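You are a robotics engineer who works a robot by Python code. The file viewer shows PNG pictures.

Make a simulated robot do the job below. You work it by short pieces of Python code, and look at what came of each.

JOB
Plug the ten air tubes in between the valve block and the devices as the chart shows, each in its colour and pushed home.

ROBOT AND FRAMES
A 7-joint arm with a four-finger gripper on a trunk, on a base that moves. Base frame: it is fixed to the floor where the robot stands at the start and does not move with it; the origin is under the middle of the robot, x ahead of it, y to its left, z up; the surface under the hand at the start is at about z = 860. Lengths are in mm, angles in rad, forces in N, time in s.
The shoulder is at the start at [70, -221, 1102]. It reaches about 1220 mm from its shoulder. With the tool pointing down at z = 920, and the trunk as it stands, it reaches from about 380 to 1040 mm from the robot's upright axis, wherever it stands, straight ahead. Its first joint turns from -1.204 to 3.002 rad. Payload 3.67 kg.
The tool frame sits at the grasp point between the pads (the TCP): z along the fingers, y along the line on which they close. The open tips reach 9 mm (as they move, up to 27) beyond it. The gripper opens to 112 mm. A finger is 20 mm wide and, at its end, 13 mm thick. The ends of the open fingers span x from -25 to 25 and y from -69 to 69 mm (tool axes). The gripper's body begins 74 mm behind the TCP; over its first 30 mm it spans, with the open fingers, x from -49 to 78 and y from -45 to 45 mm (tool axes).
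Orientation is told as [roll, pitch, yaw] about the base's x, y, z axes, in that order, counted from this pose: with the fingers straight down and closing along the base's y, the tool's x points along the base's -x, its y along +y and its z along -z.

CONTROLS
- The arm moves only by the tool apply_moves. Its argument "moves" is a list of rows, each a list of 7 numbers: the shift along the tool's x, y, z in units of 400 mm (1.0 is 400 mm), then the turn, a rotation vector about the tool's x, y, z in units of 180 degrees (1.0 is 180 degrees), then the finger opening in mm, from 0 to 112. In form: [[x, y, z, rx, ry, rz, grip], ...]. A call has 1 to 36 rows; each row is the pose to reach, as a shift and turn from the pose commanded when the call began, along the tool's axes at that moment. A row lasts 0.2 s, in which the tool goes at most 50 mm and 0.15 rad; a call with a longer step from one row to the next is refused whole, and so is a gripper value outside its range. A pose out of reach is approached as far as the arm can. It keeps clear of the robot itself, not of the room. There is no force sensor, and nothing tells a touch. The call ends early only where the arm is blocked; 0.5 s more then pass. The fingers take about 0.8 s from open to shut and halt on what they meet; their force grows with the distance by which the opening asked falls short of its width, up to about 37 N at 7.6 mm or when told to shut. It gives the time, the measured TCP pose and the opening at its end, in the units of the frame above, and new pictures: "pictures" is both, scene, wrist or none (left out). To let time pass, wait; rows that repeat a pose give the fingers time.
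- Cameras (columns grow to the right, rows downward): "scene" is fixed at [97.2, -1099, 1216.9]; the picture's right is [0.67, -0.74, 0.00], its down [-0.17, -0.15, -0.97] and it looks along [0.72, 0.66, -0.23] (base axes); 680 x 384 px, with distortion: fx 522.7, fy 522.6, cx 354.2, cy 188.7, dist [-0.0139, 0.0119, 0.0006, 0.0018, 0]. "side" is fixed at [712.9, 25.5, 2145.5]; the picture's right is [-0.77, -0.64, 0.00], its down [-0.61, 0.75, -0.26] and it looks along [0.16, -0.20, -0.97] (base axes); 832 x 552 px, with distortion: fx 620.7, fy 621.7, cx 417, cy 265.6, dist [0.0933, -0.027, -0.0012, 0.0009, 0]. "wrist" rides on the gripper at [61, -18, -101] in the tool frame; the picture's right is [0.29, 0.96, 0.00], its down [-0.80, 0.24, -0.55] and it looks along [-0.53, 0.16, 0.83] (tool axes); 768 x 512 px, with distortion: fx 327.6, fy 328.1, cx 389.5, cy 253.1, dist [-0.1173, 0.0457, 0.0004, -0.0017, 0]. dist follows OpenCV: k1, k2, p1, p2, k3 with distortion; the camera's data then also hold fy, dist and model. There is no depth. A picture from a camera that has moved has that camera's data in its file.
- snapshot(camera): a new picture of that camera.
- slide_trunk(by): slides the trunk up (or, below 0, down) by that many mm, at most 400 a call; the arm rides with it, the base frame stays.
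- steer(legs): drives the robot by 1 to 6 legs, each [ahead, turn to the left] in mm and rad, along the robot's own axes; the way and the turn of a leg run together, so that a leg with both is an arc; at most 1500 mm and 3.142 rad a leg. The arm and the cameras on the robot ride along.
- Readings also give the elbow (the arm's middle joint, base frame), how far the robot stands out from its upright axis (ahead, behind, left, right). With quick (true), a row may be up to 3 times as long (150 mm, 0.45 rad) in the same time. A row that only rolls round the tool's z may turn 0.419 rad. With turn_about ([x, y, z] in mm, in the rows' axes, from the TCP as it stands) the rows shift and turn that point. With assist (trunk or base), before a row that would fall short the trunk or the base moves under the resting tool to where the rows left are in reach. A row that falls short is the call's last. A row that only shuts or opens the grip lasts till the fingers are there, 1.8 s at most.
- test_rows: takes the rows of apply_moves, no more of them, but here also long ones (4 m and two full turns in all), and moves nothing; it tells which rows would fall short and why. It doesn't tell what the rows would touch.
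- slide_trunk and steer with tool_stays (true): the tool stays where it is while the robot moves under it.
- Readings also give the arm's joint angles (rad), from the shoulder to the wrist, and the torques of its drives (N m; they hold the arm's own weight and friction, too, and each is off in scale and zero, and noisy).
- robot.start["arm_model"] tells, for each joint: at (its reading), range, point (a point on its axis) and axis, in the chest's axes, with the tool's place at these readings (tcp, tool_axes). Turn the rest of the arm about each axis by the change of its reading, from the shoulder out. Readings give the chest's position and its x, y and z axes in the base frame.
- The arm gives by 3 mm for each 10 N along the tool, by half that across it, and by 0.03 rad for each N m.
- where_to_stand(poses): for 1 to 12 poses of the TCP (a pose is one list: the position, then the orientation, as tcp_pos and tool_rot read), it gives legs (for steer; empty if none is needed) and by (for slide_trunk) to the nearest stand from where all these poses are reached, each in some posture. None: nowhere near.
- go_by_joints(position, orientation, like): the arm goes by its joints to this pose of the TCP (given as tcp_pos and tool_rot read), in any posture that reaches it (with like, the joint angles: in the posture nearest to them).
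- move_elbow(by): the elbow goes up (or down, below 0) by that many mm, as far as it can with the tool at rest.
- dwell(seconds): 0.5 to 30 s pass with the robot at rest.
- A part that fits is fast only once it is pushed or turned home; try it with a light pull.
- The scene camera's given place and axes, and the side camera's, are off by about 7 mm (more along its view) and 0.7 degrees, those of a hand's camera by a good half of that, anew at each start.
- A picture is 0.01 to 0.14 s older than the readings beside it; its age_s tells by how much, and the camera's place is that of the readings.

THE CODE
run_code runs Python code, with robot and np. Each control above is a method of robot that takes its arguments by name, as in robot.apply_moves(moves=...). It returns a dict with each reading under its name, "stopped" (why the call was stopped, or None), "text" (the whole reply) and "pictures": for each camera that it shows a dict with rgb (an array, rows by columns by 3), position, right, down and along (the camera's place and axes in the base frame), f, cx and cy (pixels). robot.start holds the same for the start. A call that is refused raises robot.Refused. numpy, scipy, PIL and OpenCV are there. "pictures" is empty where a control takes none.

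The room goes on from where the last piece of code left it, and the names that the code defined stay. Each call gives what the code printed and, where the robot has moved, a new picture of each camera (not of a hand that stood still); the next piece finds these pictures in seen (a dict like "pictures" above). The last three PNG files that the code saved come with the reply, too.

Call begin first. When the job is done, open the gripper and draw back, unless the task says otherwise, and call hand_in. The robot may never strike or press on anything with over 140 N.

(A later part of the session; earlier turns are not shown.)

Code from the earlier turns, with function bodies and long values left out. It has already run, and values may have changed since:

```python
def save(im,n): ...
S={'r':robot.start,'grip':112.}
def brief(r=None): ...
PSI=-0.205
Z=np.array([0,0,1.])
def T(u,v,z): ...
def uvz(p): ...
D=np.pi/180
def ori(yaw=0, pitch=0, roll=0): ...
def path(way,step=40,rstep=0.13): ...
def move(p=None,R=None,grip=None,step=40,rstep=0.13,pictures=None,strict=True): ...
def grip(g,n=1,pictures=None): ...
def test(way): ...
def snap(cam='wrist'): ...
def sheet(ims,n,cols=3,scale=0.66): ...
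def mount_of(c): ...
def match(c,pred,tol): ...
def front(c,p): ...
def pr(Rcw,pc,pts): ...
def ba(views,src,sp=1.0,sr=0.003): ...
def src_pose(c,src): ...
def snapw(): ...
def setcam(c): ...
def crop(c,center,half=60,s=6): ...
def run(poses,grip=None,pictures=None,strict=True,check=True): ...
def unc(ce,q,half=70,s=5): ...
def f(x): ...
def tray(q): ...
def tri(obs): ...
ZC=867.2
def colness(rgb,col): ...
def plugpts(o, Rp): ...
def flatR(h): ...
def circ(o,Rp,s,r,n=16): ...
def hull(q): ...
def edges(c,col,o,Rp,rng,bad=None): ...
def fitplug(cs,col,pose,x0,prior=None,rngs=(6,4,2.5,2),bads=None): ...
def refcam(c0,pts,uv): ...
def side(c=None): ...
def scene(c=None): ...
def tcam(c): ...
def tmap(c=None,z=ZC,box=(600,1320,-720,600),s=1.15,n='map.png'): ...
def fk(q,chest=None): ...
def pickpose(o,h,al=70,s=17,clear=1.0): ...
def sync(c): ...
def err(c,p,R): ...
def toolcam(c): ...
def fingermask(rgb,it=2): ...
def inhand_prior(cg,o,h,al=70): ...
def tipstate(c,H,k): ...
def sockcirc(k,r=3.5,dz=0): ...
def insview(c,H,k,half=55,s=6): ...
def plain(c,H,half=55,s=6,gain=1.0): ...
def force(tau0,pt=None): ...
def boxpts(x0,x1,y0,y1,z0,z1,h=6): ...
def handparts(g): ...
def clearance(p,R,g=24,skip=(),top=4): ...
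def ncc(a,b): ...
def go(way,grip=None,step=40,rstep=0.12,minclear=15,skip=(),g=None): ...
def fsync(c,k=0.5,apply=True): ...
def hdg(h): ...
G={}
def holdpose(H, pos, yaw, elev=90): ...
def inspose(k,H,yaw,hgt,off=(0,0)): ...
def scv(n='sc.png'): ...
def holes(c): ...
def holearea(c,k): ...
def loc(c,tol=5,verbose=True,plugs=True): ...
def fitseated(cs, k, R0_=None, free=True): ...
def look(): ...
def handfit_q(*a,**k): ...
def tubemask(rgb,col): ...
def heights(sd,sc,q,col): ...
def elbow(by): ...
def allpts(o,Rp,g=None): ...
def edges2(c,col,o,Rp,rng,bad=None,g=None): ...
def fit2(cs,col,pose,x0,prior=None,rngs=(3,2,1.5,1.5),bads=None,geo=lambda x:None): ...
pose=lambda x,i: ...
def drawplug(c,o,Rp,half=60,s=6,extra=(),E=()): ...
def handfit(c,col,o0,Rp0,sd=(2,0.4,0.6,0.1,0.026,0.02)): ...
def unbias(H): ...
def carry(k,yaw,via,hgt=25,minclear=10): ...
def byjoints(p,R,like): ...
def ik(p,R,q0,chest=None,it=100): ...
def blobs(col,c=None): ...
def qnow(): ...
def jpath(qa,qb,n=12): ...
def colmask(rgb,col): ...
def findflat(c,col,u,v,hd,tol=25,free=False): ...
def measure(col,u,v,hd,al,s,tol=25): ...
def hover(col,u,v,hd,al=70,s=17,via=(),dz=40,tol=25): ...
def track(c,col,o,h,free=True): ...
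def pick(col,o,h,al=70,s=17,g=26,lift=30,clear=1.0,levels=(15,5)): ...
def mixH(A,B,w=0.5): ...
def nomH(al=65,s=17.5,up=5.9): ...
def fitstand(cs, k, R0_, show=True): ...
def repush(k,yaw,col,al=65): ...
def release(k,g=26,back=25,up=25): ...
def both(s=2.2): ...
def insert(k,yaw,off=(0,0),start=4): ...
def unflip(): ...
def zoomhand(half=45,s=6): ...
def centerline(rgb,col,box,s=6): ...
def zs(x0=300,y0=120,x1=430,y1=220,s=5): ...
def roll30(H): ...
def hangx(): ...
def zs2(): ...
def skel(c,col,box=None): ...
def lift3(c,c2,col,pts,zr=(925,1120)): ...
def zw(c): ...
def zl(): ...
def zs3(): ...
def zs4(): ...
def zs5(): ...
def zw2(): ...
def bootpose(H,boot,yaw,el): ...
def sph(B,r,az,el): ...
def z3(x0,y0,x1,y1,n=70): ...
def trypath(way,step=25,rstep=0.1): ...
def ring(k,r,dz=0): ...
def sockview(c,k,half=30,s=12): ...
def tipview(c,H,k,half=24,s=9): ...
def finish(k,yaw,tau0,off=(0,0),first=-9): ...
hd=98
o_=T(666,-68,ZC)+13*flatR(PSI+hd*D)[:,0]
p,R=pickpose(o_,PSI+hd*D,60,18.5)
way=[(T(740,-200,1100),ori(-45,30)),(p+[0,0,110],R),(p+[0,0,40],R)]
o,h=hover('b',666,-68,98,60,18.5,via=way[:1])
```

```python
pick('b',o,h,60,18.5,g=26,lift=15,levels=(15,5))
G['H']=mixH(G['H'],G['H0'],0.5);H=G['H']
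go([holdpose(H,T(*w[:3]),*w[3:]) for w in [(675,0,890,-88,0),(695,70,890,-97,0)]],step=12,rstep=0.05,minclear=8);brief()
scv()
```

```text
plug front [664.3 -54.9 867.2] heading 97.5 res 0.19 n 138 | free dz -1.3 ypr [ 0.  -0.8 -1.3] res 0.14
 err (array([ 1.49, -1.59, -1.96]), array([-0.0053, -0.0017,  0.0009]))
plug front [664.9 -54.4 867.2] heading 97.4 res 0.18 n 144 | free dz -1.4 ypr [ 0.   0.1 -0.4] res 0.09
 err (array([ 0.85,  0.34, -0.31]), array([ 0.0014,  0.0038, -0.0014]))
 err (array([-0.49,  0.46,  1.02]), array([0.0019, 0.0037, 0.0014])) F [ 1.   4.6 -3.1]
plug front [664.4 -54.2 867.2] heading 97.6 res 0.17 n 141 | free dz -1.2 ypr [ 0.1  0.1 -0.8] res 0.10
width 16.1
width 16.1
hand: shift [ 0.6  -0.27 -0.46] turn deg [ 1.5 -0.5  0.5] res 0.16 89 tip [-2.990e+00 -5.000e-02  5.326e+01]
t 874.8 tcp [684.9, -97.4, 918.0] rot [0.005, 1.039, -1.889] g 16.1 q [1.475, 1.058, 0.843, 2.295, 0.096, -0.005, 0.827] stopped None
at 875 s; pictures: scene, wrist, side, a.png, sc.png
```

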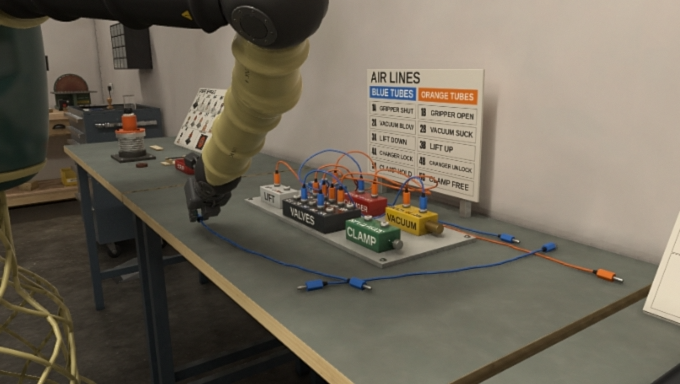

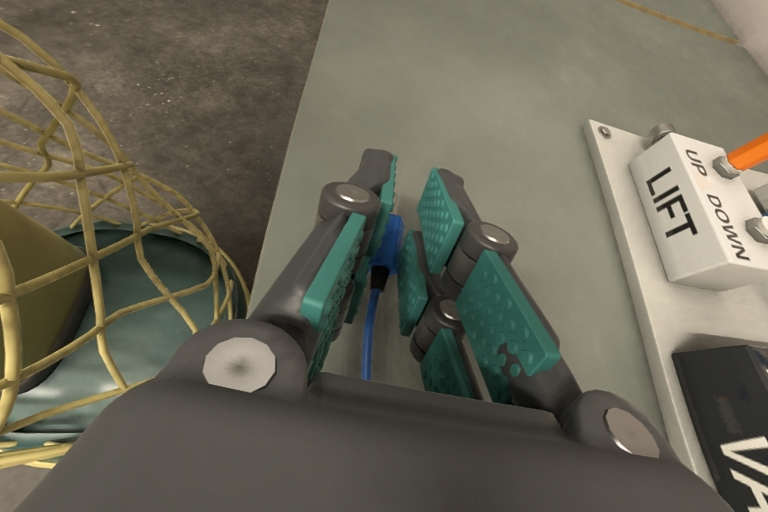

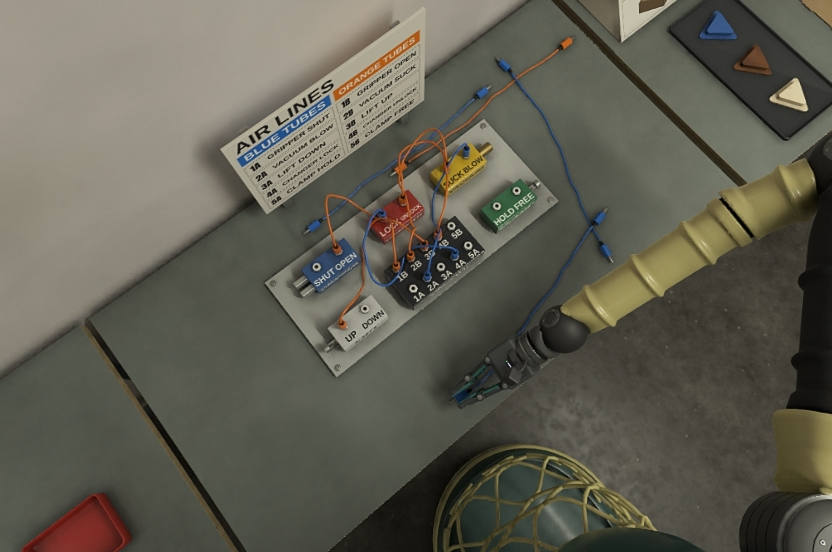

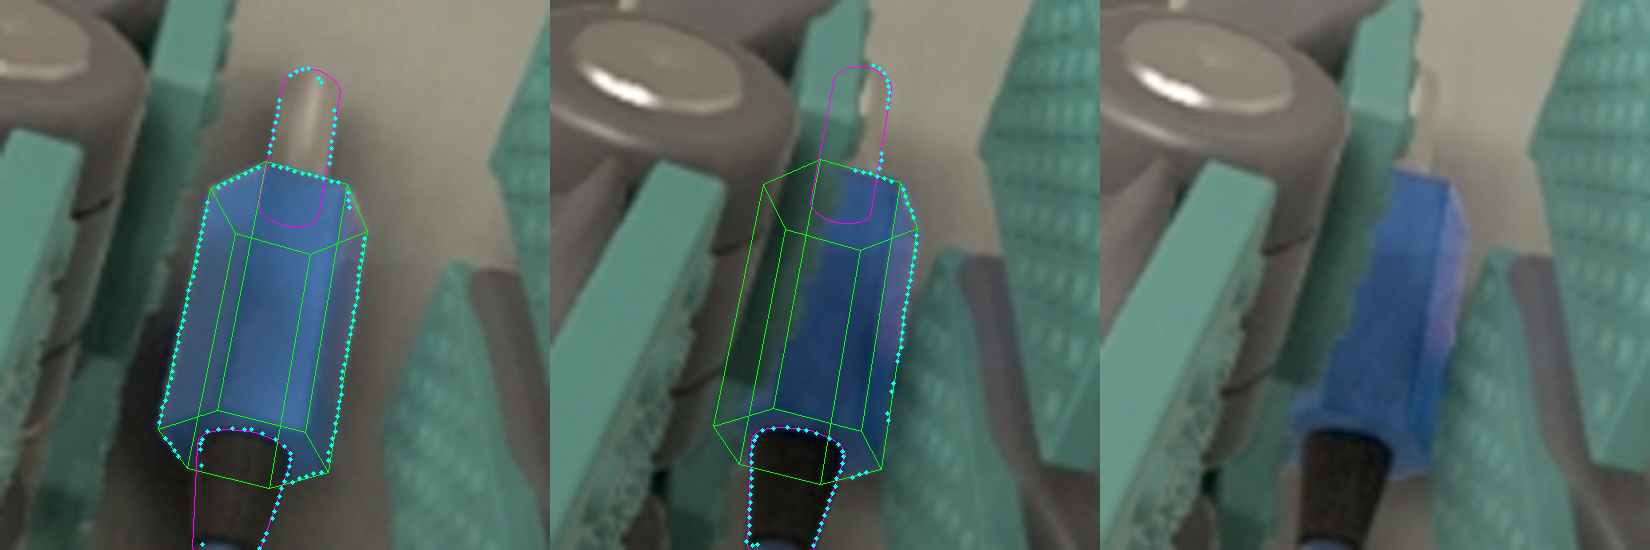

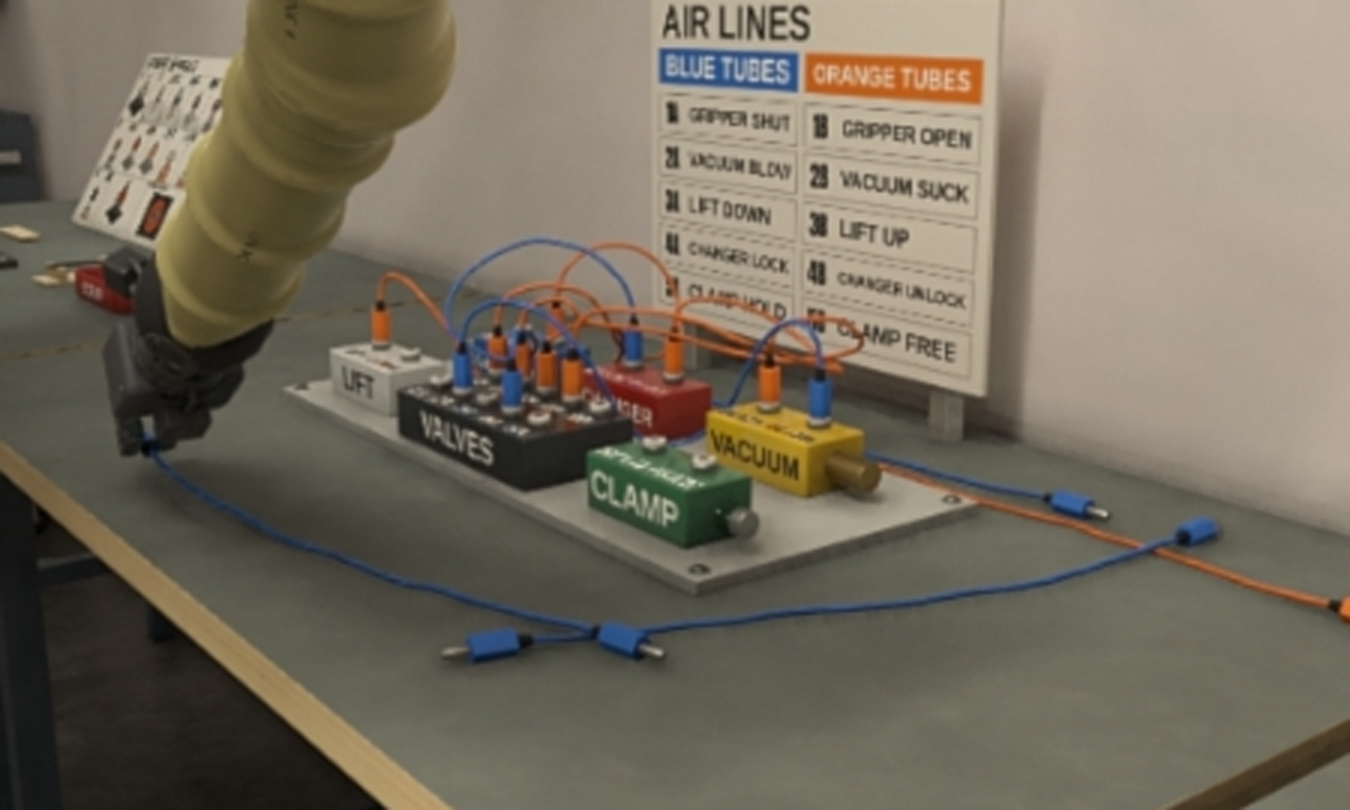

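```python
go([holdpose(H,T(*w[:3]),*w[3:]) for w in [(705,110,905,-97,12),(715,170,915,-97,18)]],step=12,rstep=0.05,minclear=8);brief()
scv()
```

```text
t 877.6 tcp [727.5, 4.5, 951.1] rot [0.002, 0.731, -1.896] g 16.1 q [1.775, 0.595, 0.735, 2.339, 0.368, 0.346, 1.028] stopped None
at 878 s; pictures: scene, wrist, side, sc.png
```

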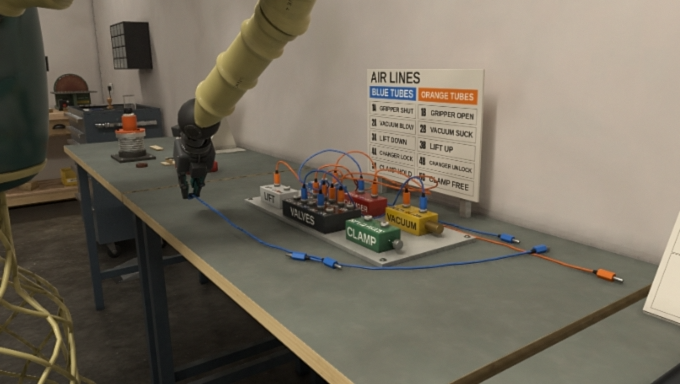

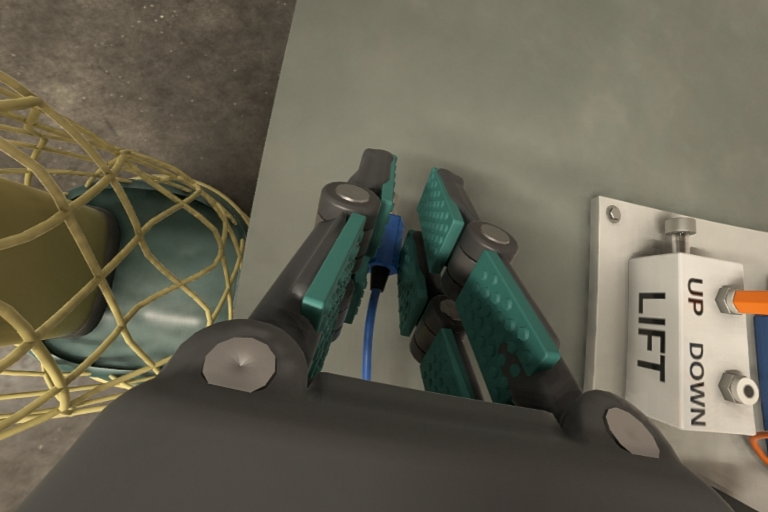

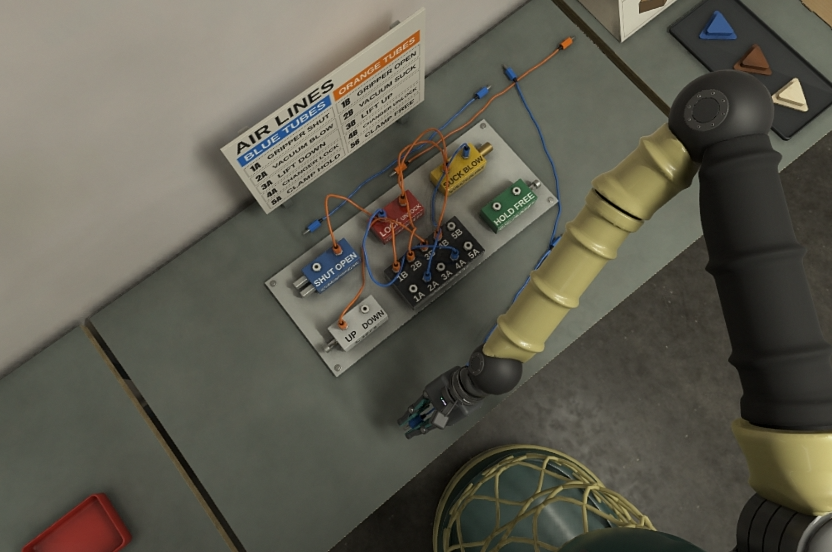

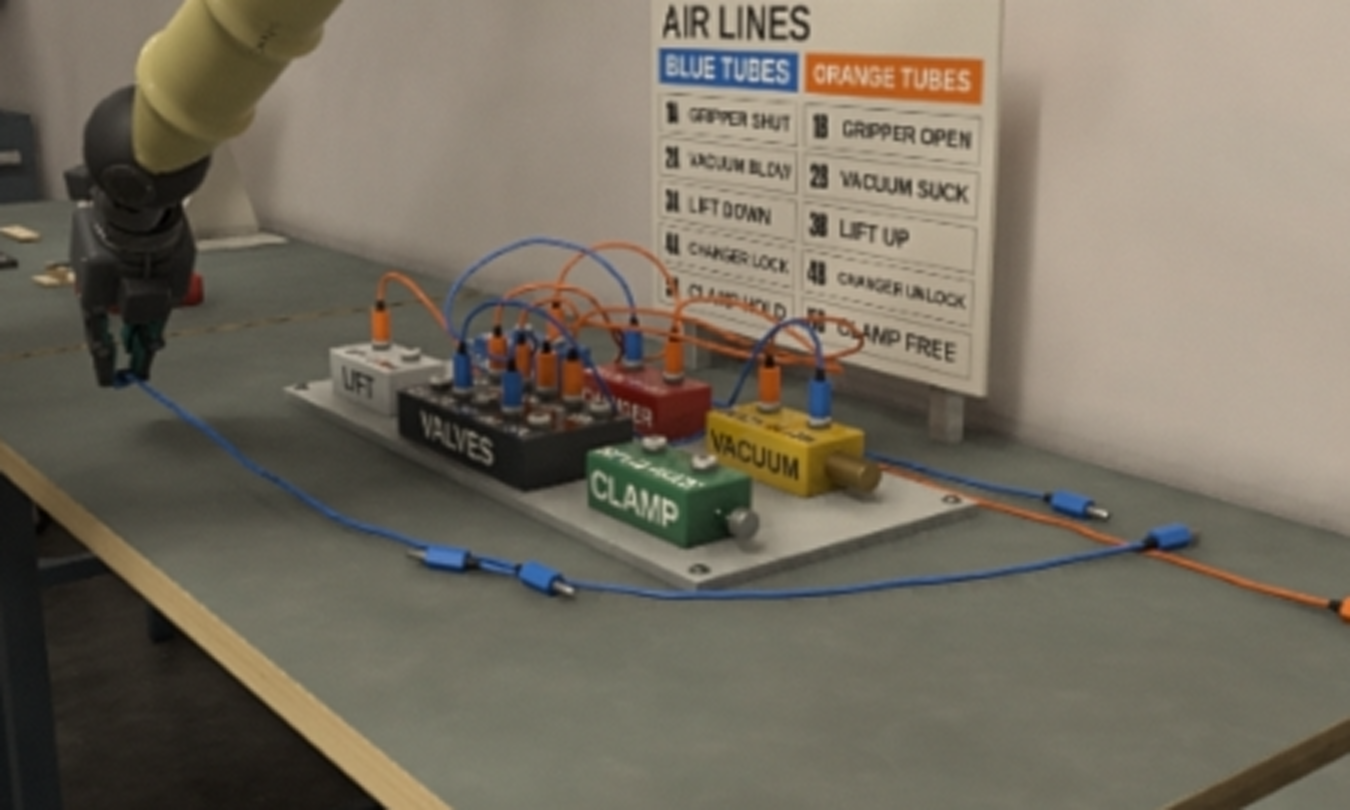

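```python
go([holdpose(H,T(*w[:3]),*w[3:]) for w in [(715,190,960,-97,5),(715,215,990,-97,0)]],step=10,rstep=0.05,minclear=8);brief()
scv()
```

```text
t 879.8 tcp [733.3, 39.7, 1018.1] rot [0.005, 1.044, -1.891] g 16.1 q [1.569, 0.775, 1.0, 2.37, 0.197, 0.258, 1.045] stopped None
at 880 s; pictures: scene, wrist, side, sc.png
```

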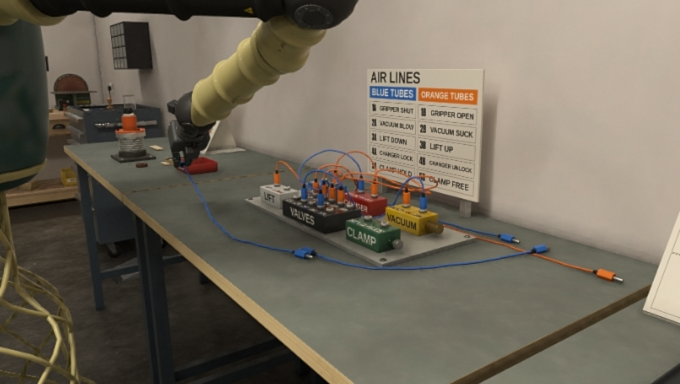

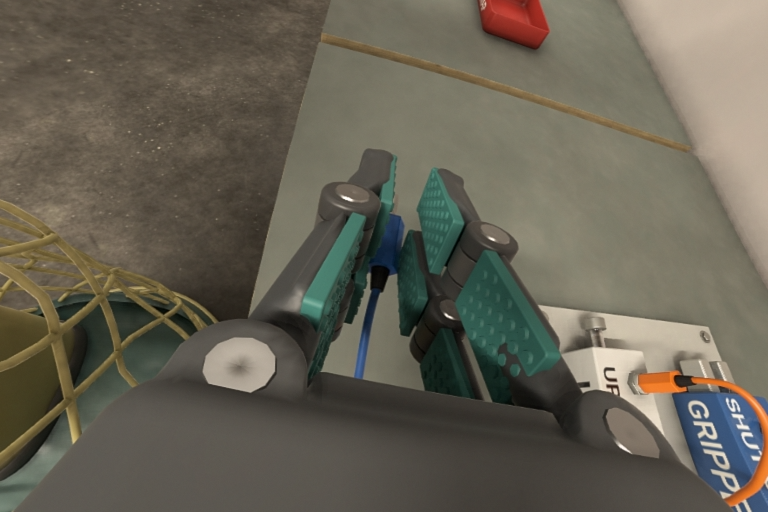

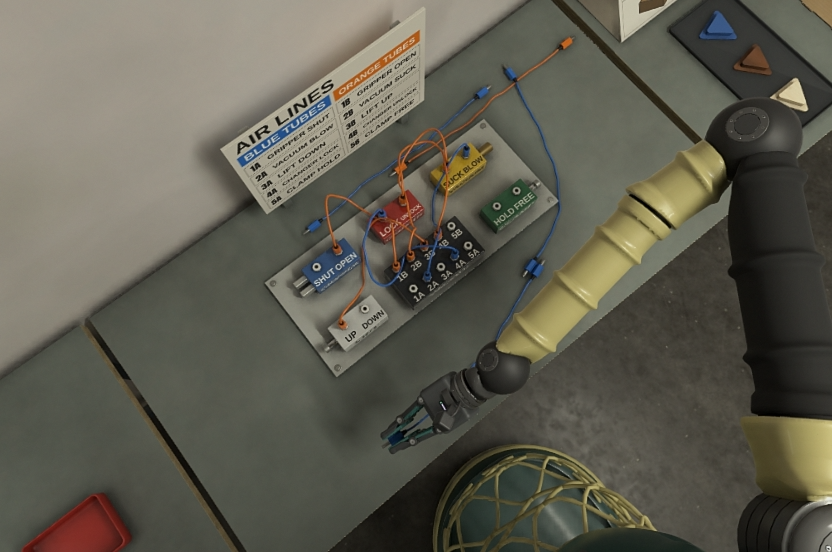

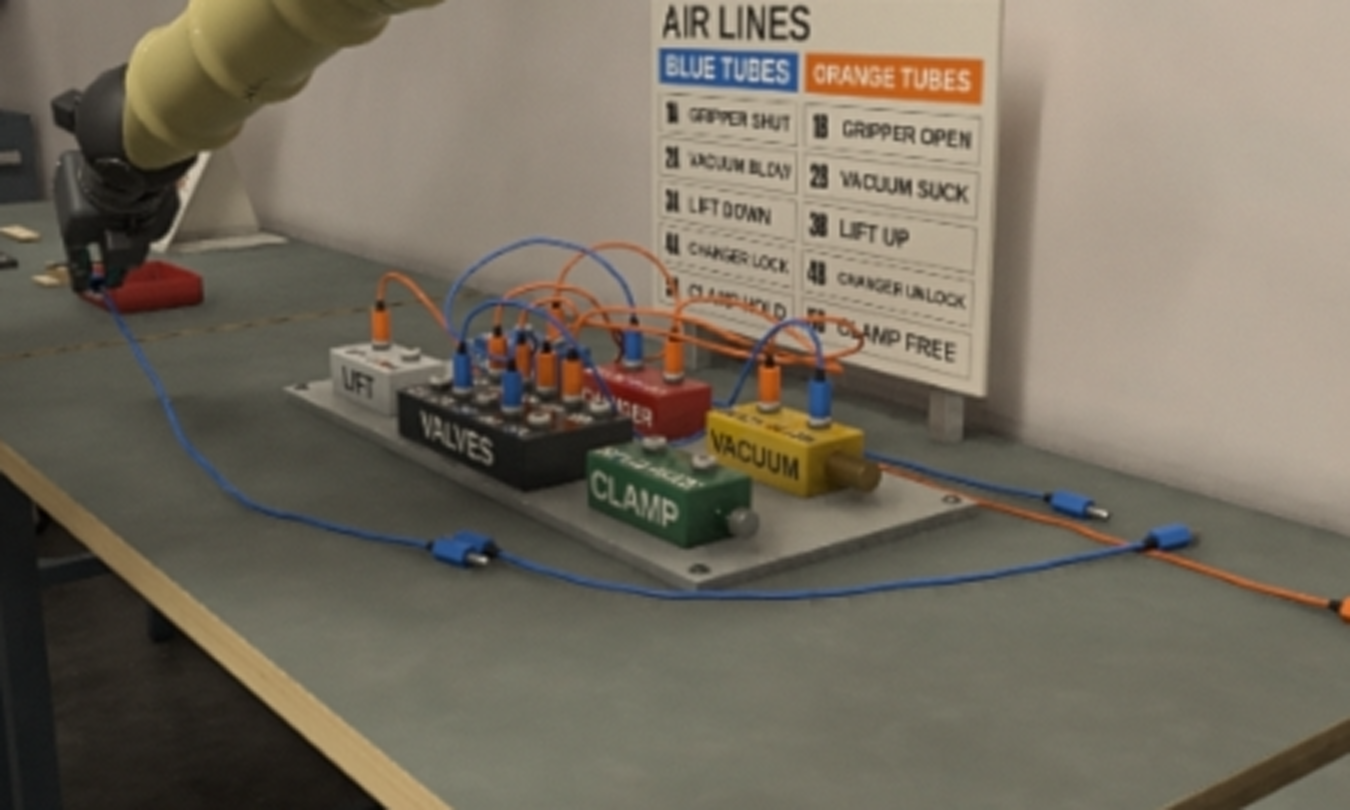

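```python
go([holdpose(H,T(*w[:3]),*w[3:]) for w in [(730,300,930,-95,0),(755,390,890,-95,0),(765,440,878,-92,0)]],step=15,rstep=0.05,minclear=5);brief()
c=look();fsync(c,0.7)
def putdown(u,v,yaw,up=60):
    H=G['H'];p,R=holdpose(H,T(u,v,ZC+1.2),yaw,0);print(clearance(p,R,16,top=2))
    move(p,R,step=4);grip(30);move(S['p']+up*Z,step=12)
putdown(765,440,-92)
blobs('b');scv()
```

```text
t 884.2 tcp [830.1, 248.7, 904.5] rot [0.006, 1.043, -1.805] g 16.1 q [1.349, 0.283, 1.114, 1.902, 0.208, 0.239, 1.061] stopped None
[(2.8, 'finger', 'table'), (24.8, 'knuckle', 'table')]
b [1171. -495.] axis 168 1094
b [1176. -415.] axis 96 1087
b [1166.   69.] axis 93 1018
b [1083.   47.] axis 168 1095
b [ 923. -120.] axis 64 224
b [ 801. -226.] axis 96 308
b [764. 427.] axis 89 939
b [763. -58.] axis 92 967
at 887 s; pictures: scene, wrist, side, sc.png
```

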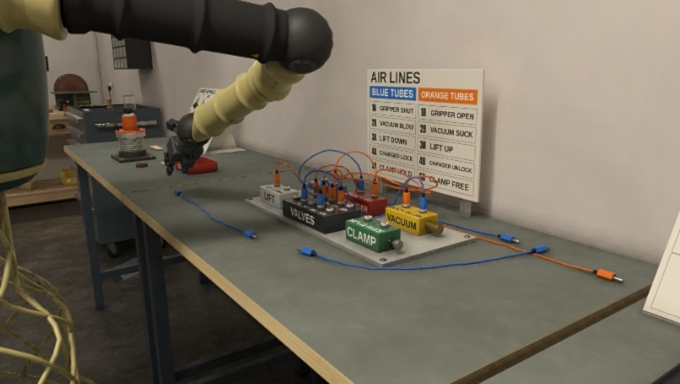

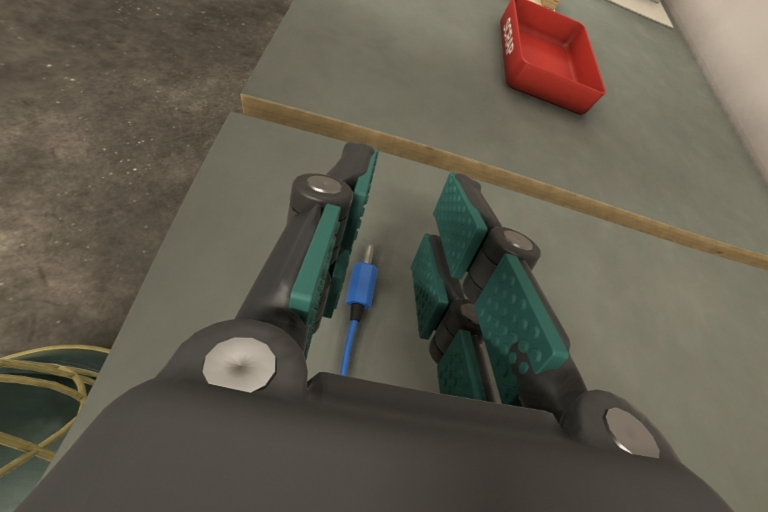

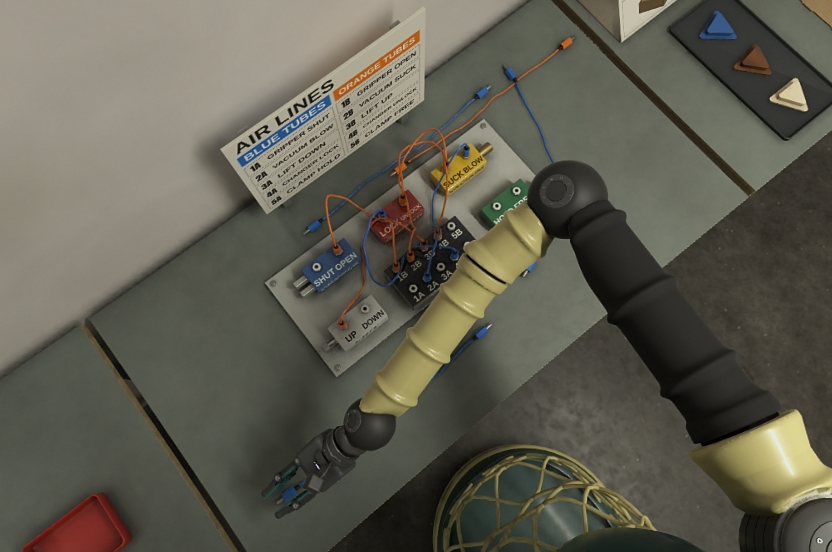

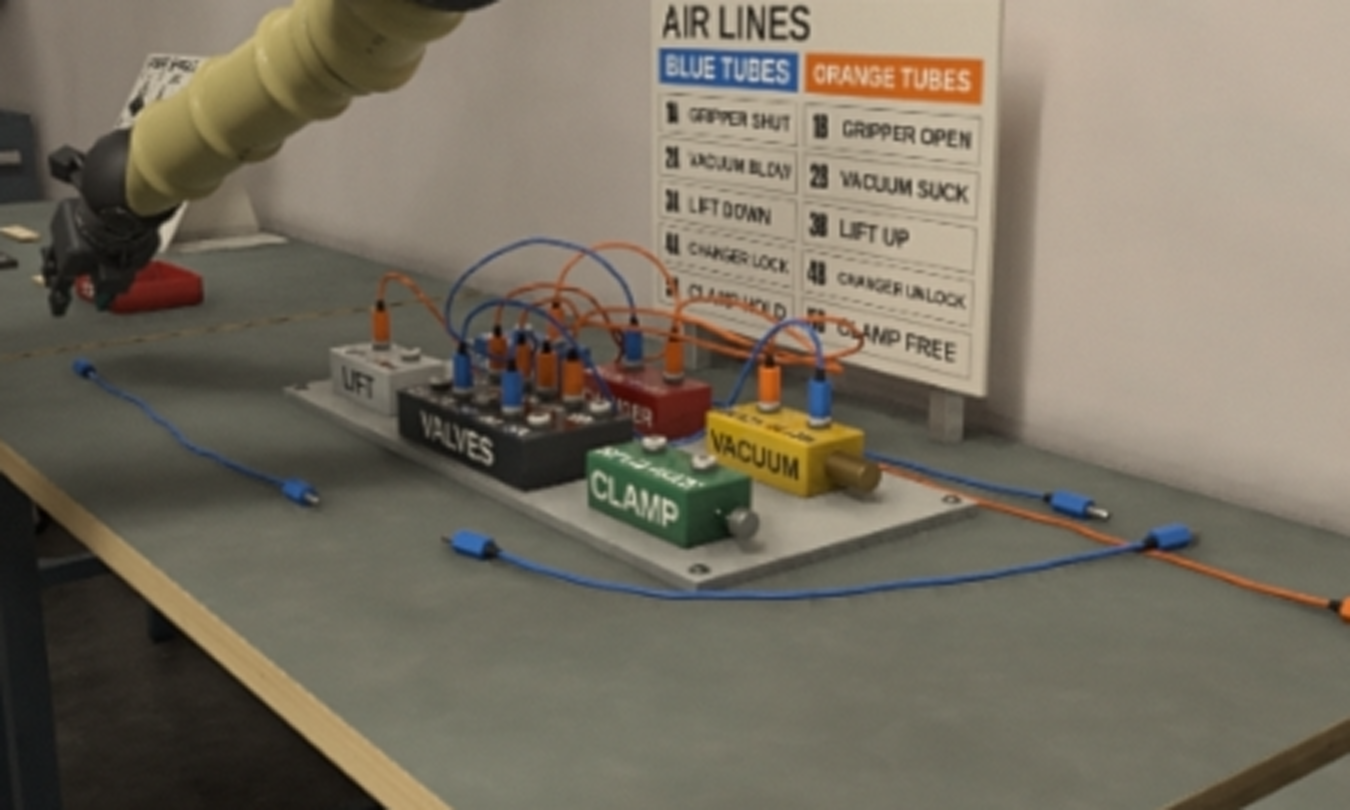

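```python
go([(S['p']+[0,0,120],S['R'])],grip=44);brief()
```

```text
t 888.7 tcp [830.6, 247.9, 1076.8] rot [0.006, 1.043, -1.807] g 43.4 q [1.67, 0.284, 1.124, 2.073, 0.387, 0.264, 1.18] stopped None
at 889 s; pictures: scene, wrist, side
```

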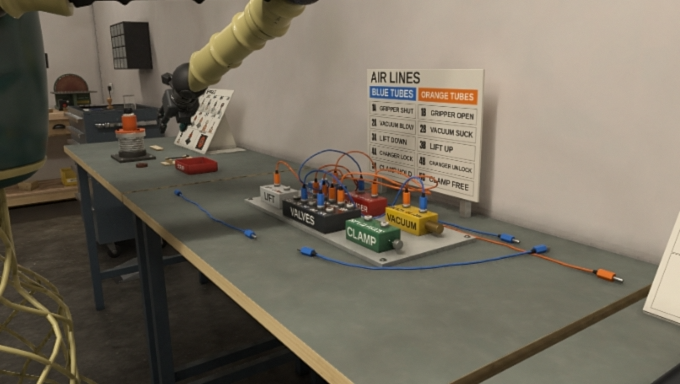

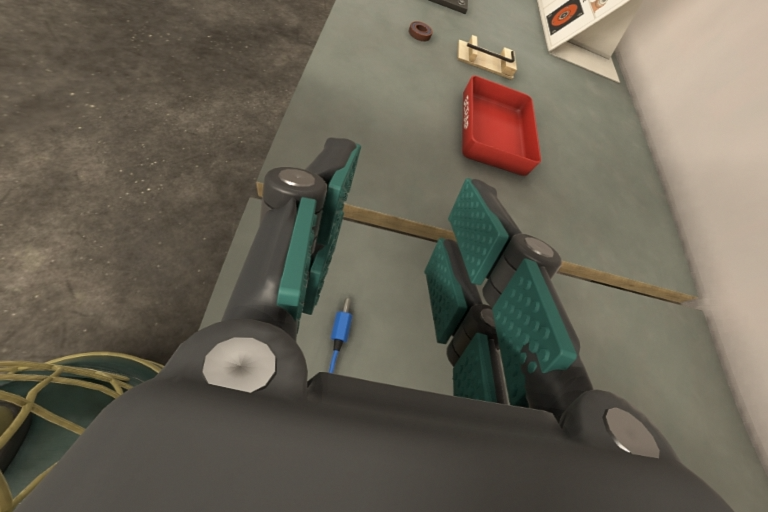

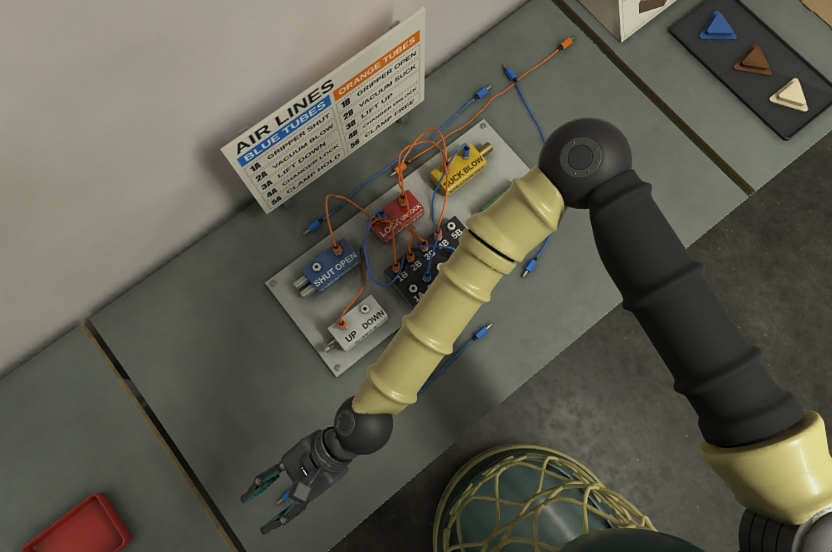

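```python
q=qnow()
for dq in ([0,0,0,0,-0.9,-0.6,0.7],[0,0,0,0,-1.4,-0.8,0.9],[0.2,0,-0.3,0,-1.5,-0.9,0.6]):
    qb=q+dq;p,R,_,_=fk(qb);print(qb.round(2),uvz(p).round(),uvz(R[:,2]).round(2),uvz(R[:,0]).round(2),min(x[1] for x in jpath(q,qb,9)))
```

```text
[ 1.67  0.28  1.12  2.07 -0.51 -0.34  1.88] [ 647.  382. 1079.] [-0.48  0.72 -0.49] [-0.21  0.45  0.87] (181.9, 'finger', 'table')
[ 1.67  0.28  1.12  2.07 -1.01 -0.54  2.08] [ 653.  341. 1031.] [-0.46  0.54 -0.71] [-0.54  0.47  0.7 ] (132.8, 'finger', 'table')
[ 1.87  0.28  0.82  2.07 -1.11 -0.64  1.78] [720. 197. 958.] [-0.32  0.23 -0.92] [-0.83  0.39  0.39] (62.0, 'finger', 'table')
at 889 s; pictures: none, as the robot has not moved
```

```python
qb=q+[0,0,0,0,-0.9,-0.6,0.7];p,R,_,_=fk(qb);byjoints(p,R,qb);fsync(look(),1)
hd=-88;o_=T(763,-58,ZC)+13*flatR(PSI+hd*D)[:,0];p,R=pickpose(o_,PSI+hd*D,63,18)
way=[(T(720,250,1100),ori(-45,15)),(T(740,100,1080),ori(30,15)),(T(750,0,1050),ori(85,40)),(p+[0,0,110],R),(p+[0,0,40],R)]
print(trypath(way))
for al,s in((63,18),(60,18.5)):
  H=nomH(al,16)
  for yaw in (-30,-15,0,15,30,45):
    print(al,yaw,clearance(*inspose('1A',H,yaw,-16),16,skip=['1A'],top=3))
```

```text
t 890.7 tcp [710.5, 243.0, 1079.7] rot [-0.141, 1.05, -1.35] g 43.4 q [1.696, 0.271, 1.1, 2.075, -0.419, -0.323, 1.799] stopped None
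elbow [ 817. -206. 1398.]
every row is in reach
63 -30 [(5.3, 'finger', 'valve'), (6.8, 'finger', '2A'), (28.2, 'knuckle', '2A')]
63 -15 [(5.2, 'finger', 'valve'), (6.1, 'finger', '2A'), (23.3, 'knuckle', '2A')]
63 0 [(6.9, 'finger', '2A'), (7.0, 'finger', 'valve'), (19.7, 'knuckle', '2A')]
63 15 [(3.8, 'finger', '2A'), (3.8, 'finger', 'valve'), (14.8, 'knuckle', '2A')]
63 30 [(-0.7, 'finger', '2A'), (1.4, 'finger', 'valve'), (10.3, 'knuckle', '2A')]
63 45 [(-4.7, 'finger', '2A'), (1.4, 'finger', 'valve'), (6.7, 'knuckle', '2A')]
60 -30 [(3.6, 'finger', 'valve'), (6.8, 'finger', '2A'), (29.1, 'knuckle', '2A')]
60 -15 [(3.1, 'finger', 'valve'), (6.1, 'finger', '2A'), (23.7, 'knuckle', '2A')]
60 0 [(5.0, 'finger', 'valve'), (6.9, 'finger', '2A'), (19.6, 'knuckle', '2A')]
60 15 [(1.4, 'finger', 'valve'), (3.8, 'finger', '2A'), (14.1, 'knuckle', '2A')]
60 30 [(-0.9, 'finger', 'valve'), (-0.4, 'finger', '2A'), (9.6, 'knuckle', '2A')]
60 45 [(-5.0, 'finger', '2A'), (-0.9, 'finger', 'valve'), (5.5, 'knuckle', '2A')]
at 891 s; pictures: scene, wrist, side
```

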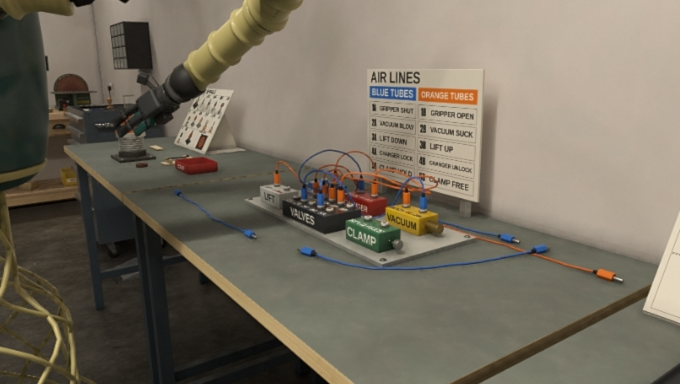

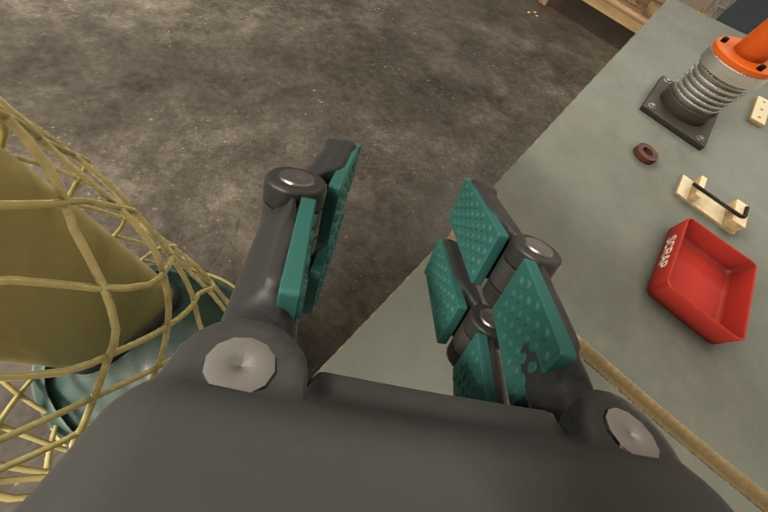

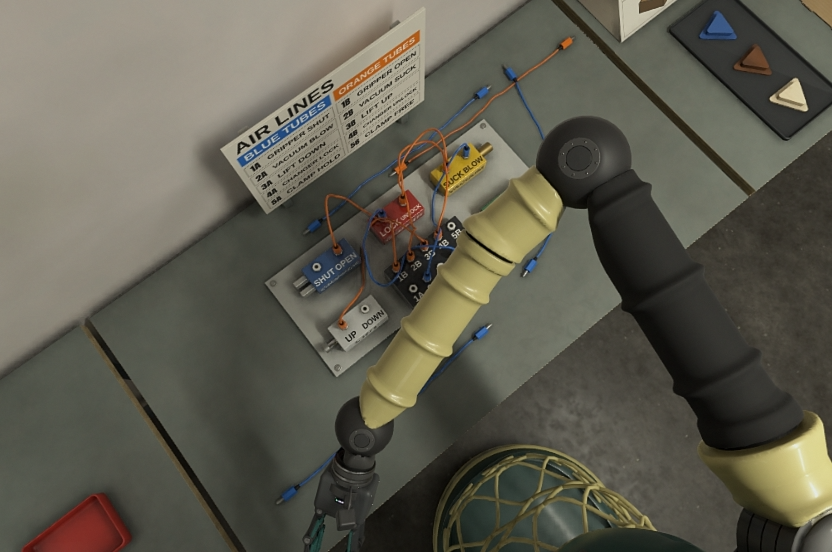

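```python
o,h=hover('b',763,-58,-88,63,18,via=way[:3])
```

```text
t 898.5 tcp [739.7, -196.7, 935.7] rot [-0.008, 1.098, 1.391] g 43.4 q [1.876, -0.096, 0.471, 1.995, -1.386, -1.492, 0.182] stopped None
elbow [ 812.  -32. 1475.]
plug front [764.2 -69.3 867.2] heading -89.5 res 0.12 134
  free fit: shift [-0.  -0.  -0.2] yaw,pitch,roll [-0.1  0.9 -1.4] res 0.12
clear [(20.8, 'knuckle', 'table'), (29.8, 'body', 'table'), (64.4, 'flange', 'table')]
at 899 s; pictures: scene, wrist, side, a.png
```

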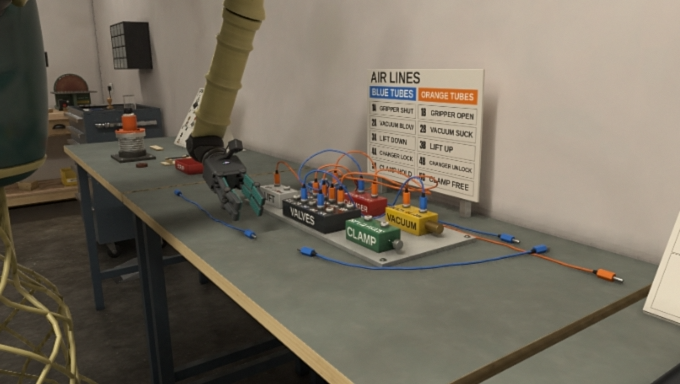

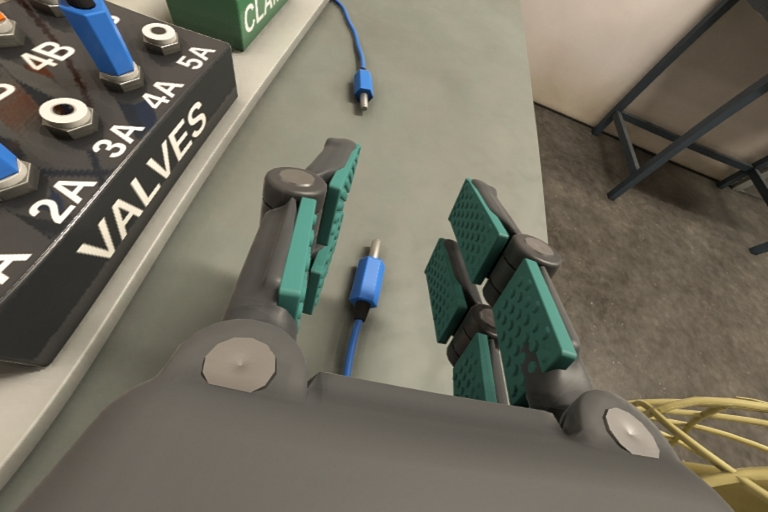

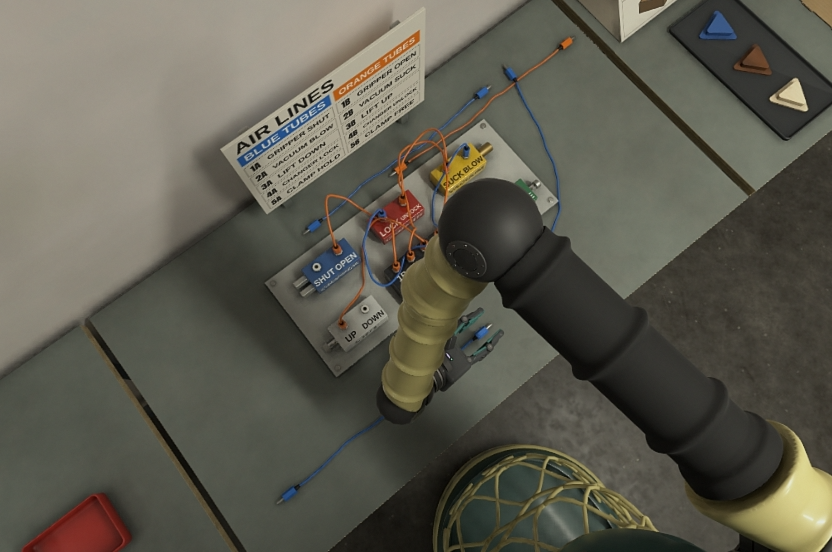

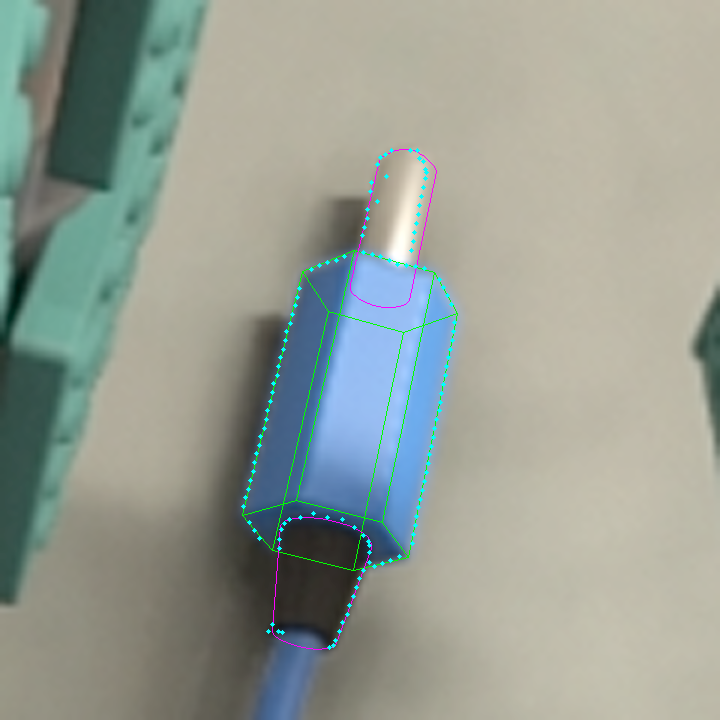

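```python
pick('b',o,h,63,18,g=26,lift=20,levels=(15,5))
G['H']=mixH(G['H'],G['H0'],0.5);H=G['H']
c=carry('1A',10,[(775,-68,905,88,5),(820,-45,940,78,35),(870,-18,955,50,68),(900,-4,953,20,86)],hgt=14,minclear=3)
save(both(),'x.png')
```

```text
plug front [764.1 -69.9 867.2] heading -89.5 res 0.14 n 144 | free dz 0.1 ypr [ 0.  -0.1 -0.6] res 0.13
 err (array([ 1.12, -0.76, -0.08]), array([-0.007 ,  0.0026,  0.0049]))
plug front [763.9 -67.9 867.2] heading -89.4 res 0.23 n 128 | free dz -1.3 ypr [-0.1 -0.   0.2] res 0.13
 err (array([-0.44,  0.2 , -2.96]), array([ 0.0015, -0.0043, -0.0016]))
 err (array([ 0.47, -0.92, -0.27]), array([ 0.0027,  0.0075, -0.0044])) F [0.3 0.3 0.2]
plug front [763.8 -68.4 867.2] heading -89.6 res 0.14 n 120 | free dz -0.8 ypr [ 0.  -0.  -0.3] res 0.13
width 16.2
width 16.2
hand: shift [ 0.45 -0.07 -0.54] turn deg [-1.3  0.3  0.7] res 0.2 76 tip [-4.53 -0.36 53.81]
final clear [(5.0, 'finger', '2A'), (6.9, 'finger', 'valve'), (18.1, 'knuckle', '2A')]
t 908.2 tcp [867.2, -187.6, 978.9] rot [0.01, -0.47, -0.035] g 16.2 q [1.881, 0.691, 0.787, 2.211, -2.313, -0.915, 1.658] stopped None
elbow [ 717. -412. 1456.]
(array([ 0.26371639, -1.17759578, 14.75189464]), array([0.01, 0.17])) 9
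hand: shift [ 0.22 -0.11 -0.49] turn deg [-0.1  0.9  0.6] res 0.19 74 tip [-4.92 -0.27 53.75]
was [-4.23 -0.2  53.27]
at 909 s; pictures: scene, wrist, side, sc.png, b.png, x.png
```

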